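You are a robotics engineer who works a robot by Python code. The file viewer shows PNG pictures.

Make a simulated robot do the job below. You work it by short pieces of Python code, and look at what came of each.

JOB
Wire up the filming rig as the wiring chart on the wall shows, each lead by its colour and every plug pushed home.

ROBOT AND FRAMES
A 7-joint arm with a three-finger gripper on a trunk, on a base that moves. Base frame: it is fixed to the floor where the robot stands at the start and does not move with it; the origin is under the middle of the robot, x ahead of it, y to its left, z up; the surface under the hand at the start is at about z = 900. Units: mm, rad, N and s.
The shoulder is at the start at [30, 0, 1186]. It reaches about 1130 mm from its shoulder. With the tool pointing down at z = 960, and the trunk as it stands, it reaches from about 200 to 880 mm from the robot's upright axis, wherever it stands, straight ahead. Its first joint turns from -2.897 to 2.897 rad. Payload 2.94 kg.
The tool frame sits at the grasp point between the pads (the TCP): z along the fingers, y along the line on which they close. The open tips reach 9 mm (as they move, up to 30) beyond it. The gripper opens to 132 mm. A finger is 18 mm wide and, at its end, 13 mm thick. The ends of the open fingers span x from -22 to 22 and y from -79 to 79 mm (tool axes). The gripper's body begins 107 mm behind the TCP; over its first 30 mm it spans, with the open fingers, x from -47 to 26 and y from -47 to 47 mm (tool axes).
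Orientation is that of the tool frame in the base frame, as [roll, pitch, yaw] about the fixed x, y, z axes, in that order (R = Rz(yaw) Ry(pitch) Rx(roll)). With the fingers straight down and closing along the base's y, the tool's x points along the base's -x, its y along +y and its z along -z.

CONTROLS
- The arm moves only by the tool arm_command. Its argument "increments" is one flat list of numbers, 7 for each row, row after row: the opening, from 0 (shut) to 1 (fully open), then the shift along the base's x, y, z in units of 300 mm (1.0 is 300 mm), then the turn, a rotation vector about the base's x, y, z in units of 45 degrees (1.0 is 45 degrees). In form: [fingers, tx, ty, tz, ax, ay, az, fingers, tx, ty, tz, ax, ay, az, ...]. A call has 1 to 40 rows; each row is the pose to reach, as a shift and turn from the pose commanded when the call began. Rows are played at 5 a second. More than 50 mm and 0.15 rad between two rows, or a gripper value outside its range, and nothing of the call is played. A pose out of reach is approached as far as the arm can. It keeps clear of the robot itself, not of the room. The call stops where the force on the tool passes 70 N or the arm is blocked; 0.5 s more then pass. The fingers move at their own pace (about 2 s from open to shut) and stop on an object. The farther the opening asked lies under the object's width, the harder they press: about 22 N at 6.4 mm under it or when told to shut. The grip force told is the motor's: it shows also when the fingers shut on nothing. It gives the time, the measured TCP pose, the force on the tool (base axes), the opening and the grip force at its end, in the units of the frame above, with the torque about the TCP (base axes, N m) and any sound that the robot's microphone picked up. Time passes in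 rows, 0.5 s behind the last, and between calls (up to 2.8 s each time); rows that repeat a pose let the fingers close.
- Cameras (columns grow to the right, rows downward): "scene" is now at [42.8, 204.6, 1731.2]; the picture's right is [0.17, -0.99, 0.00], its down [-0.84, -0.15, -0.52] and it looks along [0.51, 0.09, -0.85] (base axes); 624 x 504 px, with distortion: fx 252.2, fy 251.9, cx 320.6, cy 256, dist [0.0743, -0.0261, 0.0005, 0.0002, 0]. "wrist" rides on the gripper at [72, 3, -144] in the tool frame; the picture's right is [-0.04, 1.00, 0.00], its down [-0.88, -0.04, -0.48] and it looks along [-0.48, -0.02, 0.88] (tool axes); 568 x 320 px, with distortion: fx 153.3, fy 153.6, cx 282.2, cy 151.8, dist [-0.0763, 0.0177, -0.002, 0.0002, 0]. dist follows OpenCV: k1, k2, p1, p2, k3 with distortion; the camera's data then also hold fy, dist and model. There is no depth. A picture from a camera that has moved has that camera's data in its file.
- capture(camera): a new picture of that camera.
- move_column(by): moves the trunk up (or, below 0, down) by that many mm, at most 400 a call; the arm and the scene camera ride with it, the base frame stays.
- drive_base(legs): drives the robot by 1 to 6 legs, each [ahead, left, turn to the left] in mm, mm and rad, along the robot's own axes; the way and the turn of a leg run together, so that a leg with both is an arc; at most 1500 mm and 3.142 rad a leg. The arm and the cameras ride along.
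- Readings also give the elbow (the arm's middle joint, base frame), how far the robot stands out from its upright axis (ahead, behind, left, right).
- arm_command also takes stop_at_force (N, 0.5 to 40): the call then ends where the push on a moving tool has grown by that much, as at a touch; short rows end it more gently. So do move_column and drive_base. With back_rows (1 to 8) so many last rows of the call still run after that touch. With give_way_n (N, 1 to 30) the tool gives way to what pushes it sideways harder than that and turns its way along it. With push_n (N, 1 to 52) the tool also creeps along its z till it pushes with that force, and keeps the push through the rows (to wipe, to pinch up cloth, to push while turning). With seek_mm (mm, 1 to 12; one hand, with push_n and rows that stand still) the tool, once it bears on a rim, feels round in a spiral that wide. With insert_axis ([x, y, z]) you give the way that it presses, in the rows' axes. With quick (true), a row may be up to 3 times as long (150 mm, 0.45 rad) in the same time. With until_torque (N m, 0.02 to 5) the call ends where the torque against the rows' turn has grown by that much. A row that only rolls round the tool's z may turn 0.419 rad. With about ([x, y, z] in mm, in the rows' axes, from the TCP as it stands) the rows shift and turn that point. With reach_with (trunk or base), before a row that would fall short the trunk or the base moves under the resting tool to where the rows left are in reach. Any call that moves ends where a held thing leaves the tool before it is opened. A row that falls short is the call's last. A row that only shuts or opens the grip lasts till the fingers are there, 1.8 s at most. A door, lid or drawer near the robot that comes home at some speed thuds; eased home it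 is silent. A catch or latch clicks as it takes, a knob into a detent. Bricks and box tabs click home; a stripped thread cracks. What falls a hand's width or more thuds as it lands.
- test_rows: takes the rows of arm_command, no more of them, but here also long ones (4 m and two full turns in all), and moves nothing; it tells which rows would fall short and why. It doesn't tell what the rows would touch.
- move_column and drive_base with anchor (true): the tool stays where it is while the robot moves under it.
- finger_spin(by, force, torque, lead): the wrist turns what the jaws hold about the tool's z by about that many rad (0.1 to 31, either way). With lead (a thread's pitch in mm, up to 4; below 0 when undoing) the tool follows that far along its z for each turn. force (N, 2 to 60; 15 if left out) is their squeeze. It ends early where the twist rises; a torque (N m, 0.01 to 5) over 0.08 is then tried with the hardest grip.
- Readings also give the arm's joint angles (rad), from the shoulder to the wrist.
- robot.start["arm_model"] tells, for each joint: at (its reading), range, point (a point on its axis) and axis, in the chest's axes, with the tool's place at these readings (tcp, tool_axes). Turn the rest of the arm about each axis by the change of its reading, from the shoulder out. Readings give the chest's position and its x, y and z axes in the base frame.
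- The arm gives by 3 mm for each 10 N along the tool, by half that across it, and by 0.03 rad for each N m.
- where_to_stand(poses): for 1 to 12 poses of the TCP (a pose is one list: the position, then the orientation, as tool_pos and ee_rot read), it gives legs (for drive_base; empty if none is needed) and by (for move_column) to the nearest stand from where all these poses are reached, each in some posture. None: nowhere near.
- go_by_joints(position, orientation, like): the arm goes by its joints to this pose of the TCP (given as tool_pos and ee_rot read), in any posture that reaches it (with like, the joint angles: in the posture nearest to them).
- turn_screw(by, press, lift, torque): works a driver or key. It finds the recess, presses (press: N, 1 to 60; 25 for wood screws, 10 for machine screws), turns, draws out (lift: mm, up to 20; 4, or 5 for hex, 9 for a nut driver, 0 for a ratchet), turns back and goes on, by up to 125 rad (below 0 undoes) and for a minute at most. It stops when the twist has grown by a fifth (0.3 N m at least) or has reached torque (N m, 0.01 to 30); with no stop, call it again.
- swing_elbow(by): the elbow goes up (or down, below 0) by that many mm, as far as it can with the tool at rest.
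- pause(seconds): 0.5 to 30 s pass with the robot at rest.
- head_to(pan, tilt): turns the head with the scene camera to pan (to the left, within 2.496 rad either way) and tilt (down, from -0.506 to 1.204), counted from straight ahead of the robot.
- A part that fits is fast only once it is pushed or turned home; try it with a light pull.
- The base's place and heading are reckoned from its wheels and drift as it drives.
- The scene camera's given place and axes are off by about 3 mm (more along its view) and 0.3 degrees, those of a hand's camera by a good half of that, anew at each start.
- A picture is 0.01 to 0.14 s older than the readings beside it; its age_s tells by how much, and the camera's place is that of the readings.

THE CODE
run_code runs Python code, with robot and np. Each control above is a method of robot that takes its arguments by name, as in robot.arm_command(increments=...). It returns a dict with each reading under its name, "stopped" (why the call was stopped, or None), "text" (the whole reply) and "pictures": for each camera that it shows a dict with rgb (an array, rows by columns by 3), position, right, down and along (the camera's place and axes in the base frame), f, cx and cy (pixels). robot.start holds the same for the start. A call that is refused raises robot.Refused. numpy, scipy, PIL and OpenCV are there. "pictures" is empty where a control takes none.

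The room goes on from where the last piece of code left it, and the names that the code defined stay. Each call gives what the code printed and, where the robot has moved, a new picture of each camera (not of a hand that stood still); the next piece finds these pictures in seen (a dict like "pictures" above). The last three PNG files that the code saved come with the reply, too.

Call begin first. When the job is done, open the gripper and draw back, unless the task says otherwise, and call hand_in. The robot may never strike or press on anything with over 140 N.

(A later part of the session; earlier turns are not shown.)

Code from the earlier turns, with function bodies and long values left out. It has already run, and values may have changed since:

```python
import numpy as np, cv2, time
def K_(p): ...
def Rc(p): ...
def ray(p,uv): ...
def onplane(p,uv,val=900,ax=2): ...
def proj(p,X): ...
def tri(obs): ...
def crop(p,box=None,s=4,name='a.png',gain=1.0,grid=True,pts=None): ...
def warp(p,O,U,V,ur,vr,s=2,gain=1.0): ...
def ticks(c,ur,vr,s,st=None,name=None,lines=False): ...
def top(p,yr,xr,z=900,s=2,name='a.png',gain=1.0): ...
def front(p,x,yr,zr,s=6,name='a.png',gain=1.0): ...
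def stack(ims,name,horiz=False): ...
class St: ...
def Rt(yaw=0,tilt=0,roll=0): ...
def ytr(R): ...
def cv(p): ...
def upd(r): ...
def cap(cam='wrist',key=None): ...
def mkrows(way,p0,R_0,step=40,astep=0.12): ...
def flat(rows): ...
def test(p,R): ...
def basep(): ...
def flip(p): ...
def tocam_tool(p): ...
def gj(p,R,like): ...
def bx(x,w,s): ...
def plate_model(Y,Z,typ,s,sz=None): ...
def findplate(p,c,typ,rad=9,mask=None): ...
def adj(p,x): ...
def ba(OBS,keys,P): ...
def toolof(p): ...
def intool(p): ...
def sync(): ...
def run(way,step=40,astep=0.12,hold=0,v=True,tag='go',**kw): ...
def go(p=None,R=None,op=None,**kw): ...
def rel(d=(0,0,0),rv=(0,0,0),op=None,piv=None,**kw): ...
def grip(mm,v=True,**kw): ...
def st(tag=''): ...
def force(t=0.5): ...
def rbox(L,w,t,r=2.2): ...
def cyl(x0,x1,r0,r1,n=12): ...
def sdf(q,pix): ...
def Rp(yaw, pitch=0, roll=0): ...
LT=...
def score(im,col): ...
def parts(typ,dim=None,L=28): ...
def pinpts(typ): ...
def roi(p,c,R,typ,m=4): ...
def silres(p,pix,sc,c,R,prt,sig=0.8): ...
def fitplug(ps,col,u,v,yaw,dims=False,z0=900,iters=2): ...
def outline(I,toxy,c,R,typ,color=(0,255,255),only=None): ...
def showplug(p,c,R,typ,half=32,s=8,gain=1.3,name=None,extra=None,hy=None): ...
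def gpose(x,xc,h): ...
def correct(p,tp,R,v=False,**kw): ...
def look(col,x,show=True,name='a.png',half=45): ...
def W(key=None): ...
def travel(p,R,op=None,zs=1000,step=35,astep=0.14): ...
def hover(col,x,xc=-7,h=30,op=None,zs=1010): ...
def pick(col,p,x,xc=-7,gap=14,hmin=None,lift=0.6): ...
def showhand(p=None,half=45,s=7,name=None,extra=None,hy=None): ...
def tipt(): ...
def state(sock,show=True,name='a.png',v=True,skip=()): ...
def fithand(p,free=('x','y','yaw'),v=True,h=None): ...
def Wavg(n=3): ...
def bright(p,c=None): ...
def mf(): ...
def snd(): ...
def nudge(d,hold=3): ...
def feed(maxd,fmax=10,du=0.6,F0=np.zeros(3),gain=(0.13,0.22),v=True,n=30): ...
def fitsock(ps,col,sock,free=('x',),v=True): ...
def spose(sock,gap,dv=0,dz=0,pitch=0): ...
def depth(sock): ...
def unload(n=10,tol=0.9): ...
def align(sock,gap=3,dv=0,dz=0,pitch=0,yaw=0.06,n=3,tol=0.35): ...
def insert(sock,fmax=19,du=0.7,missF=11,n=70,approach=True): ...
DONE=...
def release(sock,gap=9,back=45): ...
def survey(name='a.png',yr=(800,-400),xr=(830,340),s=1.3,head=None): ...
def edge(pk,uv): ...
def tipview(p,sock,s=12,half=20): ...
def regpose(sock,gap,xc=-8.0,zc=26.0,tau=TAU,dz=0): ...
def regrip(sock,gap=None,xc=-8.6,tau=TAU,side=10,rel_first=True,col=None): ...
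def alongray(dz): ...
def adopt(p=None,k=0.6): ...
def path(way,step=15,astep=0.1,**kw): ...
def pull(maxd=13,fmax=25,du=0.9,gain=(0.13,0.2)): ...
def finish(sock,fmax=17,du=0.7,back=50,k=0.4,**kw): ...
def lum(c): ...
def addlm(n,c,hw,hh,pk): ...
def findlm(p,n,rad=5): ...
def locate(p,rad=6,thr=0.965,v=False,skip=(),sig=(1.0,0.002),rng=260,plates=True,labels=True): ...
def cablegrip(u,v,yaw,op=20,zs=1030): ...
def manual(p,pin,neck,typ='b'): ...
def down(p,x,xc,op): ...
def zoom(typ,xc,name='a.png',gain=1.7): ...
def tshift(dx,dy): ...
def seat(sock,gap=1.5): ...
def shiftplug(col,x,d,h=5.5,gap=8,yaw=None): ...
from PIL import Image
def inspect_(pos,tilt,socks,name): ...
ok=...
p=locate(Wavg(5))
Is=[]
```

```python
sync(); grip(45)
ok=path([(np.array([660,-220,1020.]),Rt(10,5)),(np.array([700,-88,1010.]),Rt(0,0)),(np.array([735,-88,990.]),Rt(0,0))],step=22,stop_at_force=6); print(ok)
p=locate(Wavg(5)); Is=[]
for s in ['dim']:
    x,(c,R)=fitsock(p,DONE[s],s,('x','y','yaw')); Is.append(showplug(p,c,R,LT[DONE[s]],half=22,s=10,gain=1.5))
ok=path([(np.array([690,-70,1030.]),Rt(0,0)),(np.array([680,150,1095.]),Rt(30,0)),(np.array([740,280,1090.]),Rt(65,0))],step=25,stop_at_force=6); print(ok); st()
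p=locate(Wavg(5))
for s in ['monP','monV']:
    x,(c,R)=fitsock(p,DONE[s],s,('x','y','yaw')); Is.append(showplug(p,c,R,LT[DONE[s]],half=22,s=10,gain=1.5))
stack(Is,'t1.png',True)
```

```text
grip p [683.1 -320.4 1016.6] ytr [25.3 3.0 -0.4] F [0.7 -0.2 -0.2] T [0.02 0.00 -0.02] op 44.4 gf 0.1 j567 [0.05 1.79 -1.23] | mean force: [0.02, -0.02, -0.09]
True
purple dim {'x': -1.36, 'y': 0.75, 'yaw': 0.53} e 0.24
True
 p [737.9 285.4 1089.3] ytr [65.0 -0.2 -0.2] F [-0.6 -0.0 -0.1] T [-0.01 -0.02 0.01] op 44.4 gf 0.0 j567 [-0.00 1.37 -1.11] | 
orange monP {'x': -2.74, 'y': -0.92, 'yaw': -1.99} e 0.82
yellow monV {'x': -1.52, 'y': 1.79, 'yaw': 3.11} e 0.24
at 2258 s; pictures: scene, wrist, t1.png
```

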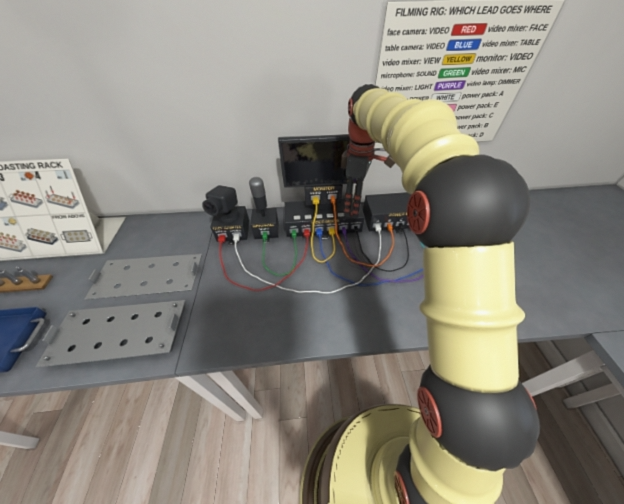

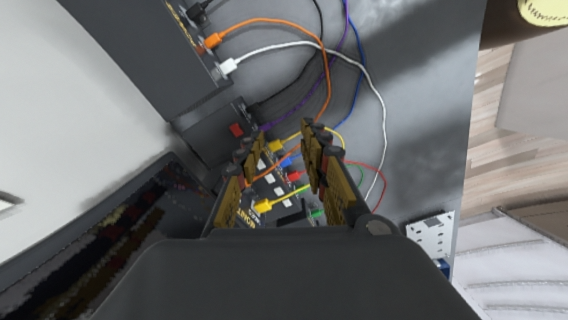

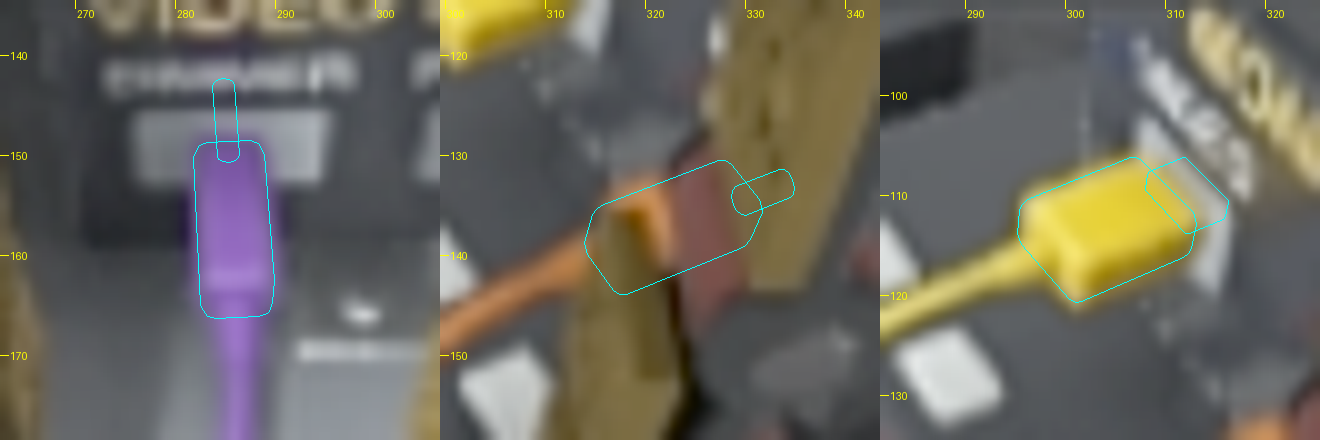

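```python
ok=path([(np.array([765,290,1092.]),Rt(36,0))],step=12,stop_at_force=4); print(ok); st()
p=locate(Wavg(6)); Is=[]
for s in ['monP']:
    x,(c,R)=fitsock(p,DONE[s],s,('x','y','yaw')); Is.append(showplug(p,c,R,LT[DONE[s]],half=26,s=12,gain=1.5))
stack(Is,'t1.png',True)
```

```text
True
 p [762.9 296.6 1089.4] ytr [36.3 -0.2 -0.1] F [0.4 0.7 -0.9] T [-0.01 0.01 0.03] op 44.4 gf 0.1 j567 [-0.00 1.42 -0.59] | 
orange monP {'x': -1.66, 'y': 0.34, 'yaw': 0.37} e 0.18
at 2260 s; pictures: scene, wrist, t1.png
```

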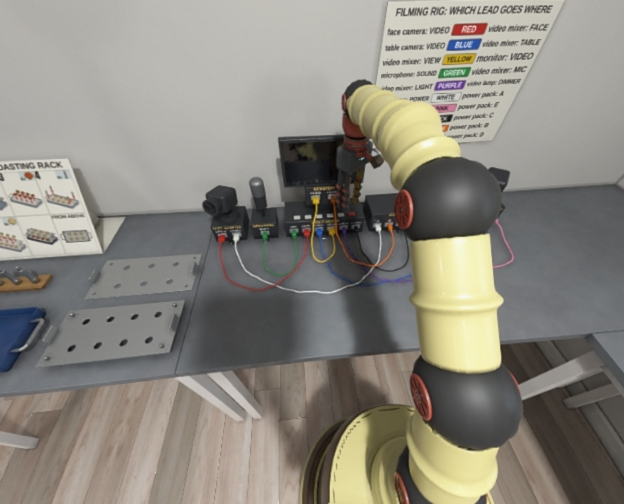

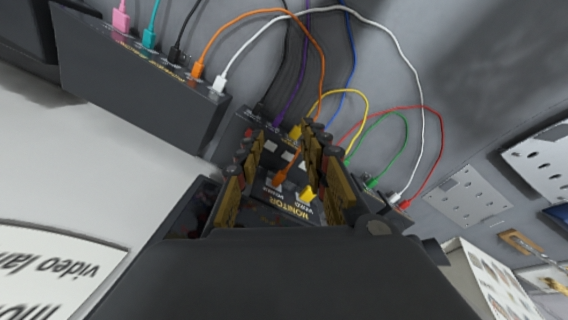

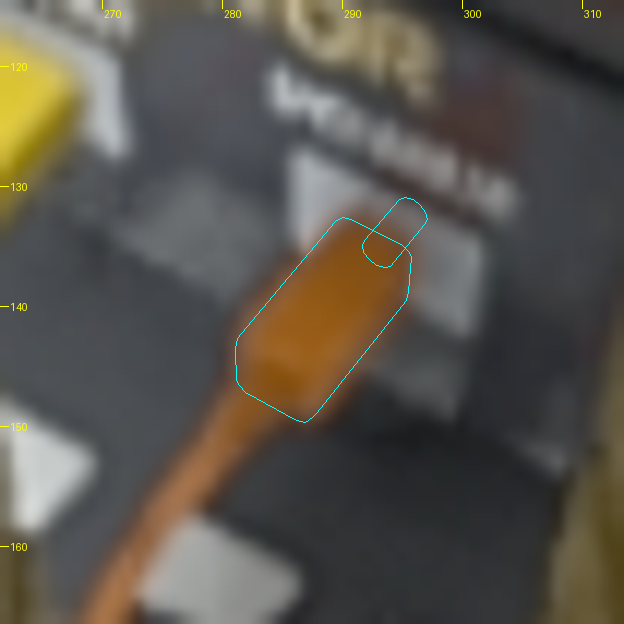

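```python
ok=path([(np.array([680,280,1110.]),Rt(20,0)),(np.array([520,120,1130.]),Rt(0,0)),(np.array([400,-60,1130.]),Rt(0,0))],step=30); print(ok)
grip(132); r=robot.pause(seconds=3); print([l for l in r['text'].split('\n') if 'heard' in l]); st()
ims=[robot.capture(camera='scene')['pictures']['scene']['rgb'].astype(float) for _ in range(4)]
im=np.mean(ims,0)
Image.fromarray(np.clip(im[165:310,190:530]*1.25,0,255).astype('uint8')).resize((1360,580),Image.LANCZOS).save('t1.png')
Image.fromarray(np.clip(im[0:155,360:570],0,255).astype('uint8')).resize((1050,775),Image.LANCZOS).save('t2.png')
```

```text
True
grip p [397.5 -55.2 1129.3] ytr [0.2 -0.3 -0.0] F [-0.2 1.0 -0.4] T [-0.02 0.02 -0.03] op 131.8 gf 0.0 j567 [-0.00 1.33 -0.81] | mean force: [0.04, 0.04, 0.01]
[]
 p [397.5 -55.2 1129.3] ytr [0.2 -0.3 -0.0] F [-0.2 1.0 -0.4] T [-0.02 0.02 -0.03] op 131.8 gf 0.0 j567 [-0.00 1.33 -0.81] | mean force: [0.04, 0.04, 0.01]
at 2270 s; pictures: scene, wrist, t1.png, t2.png
```

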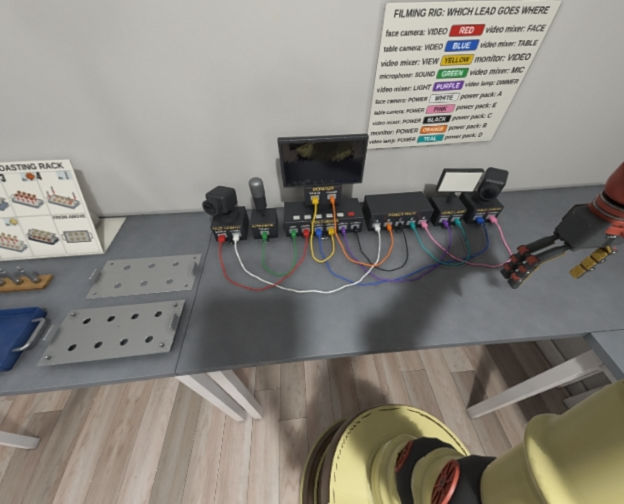

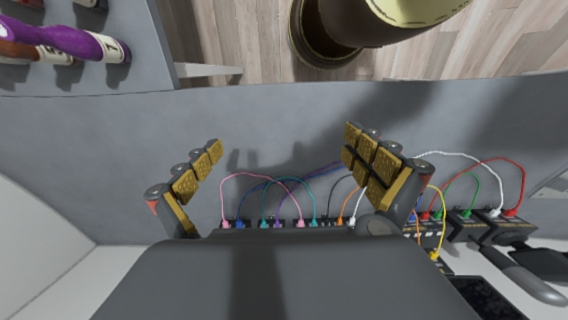

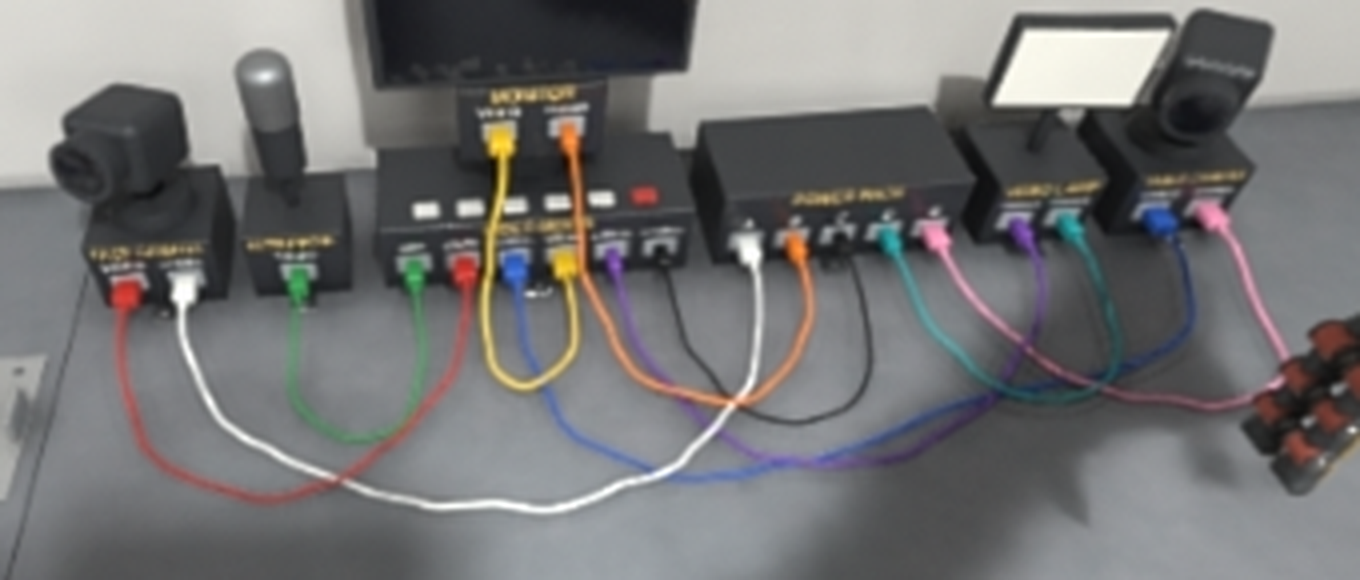

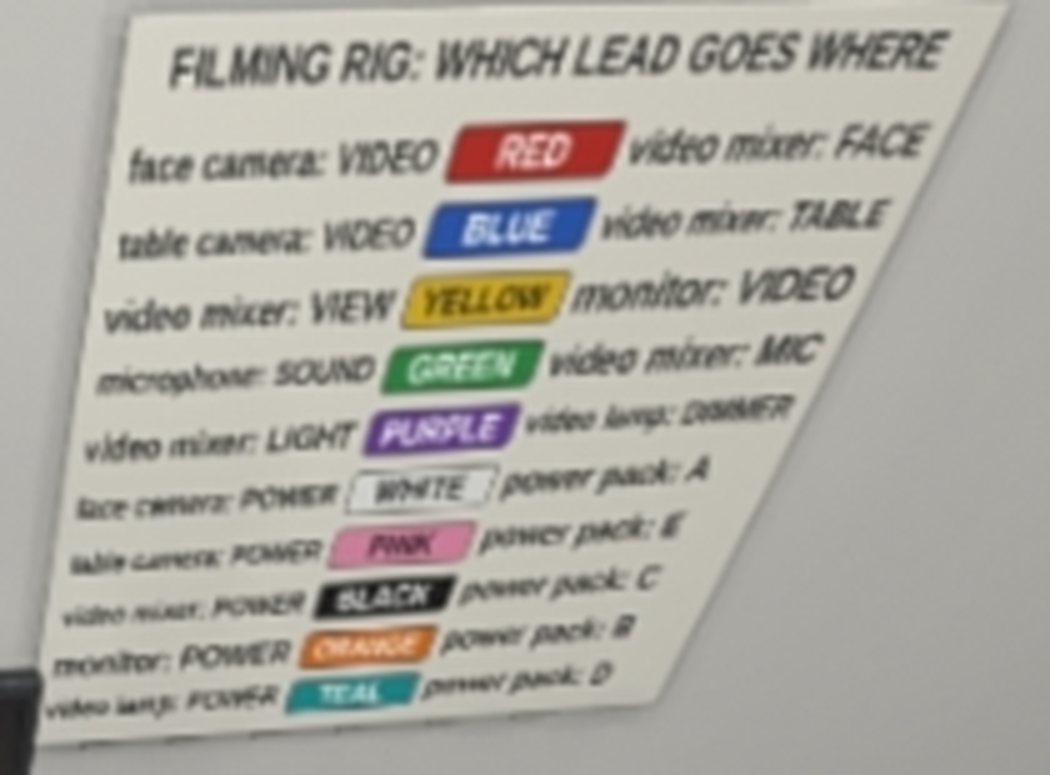

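Request:
hand_in()

```text
Handed in.
```

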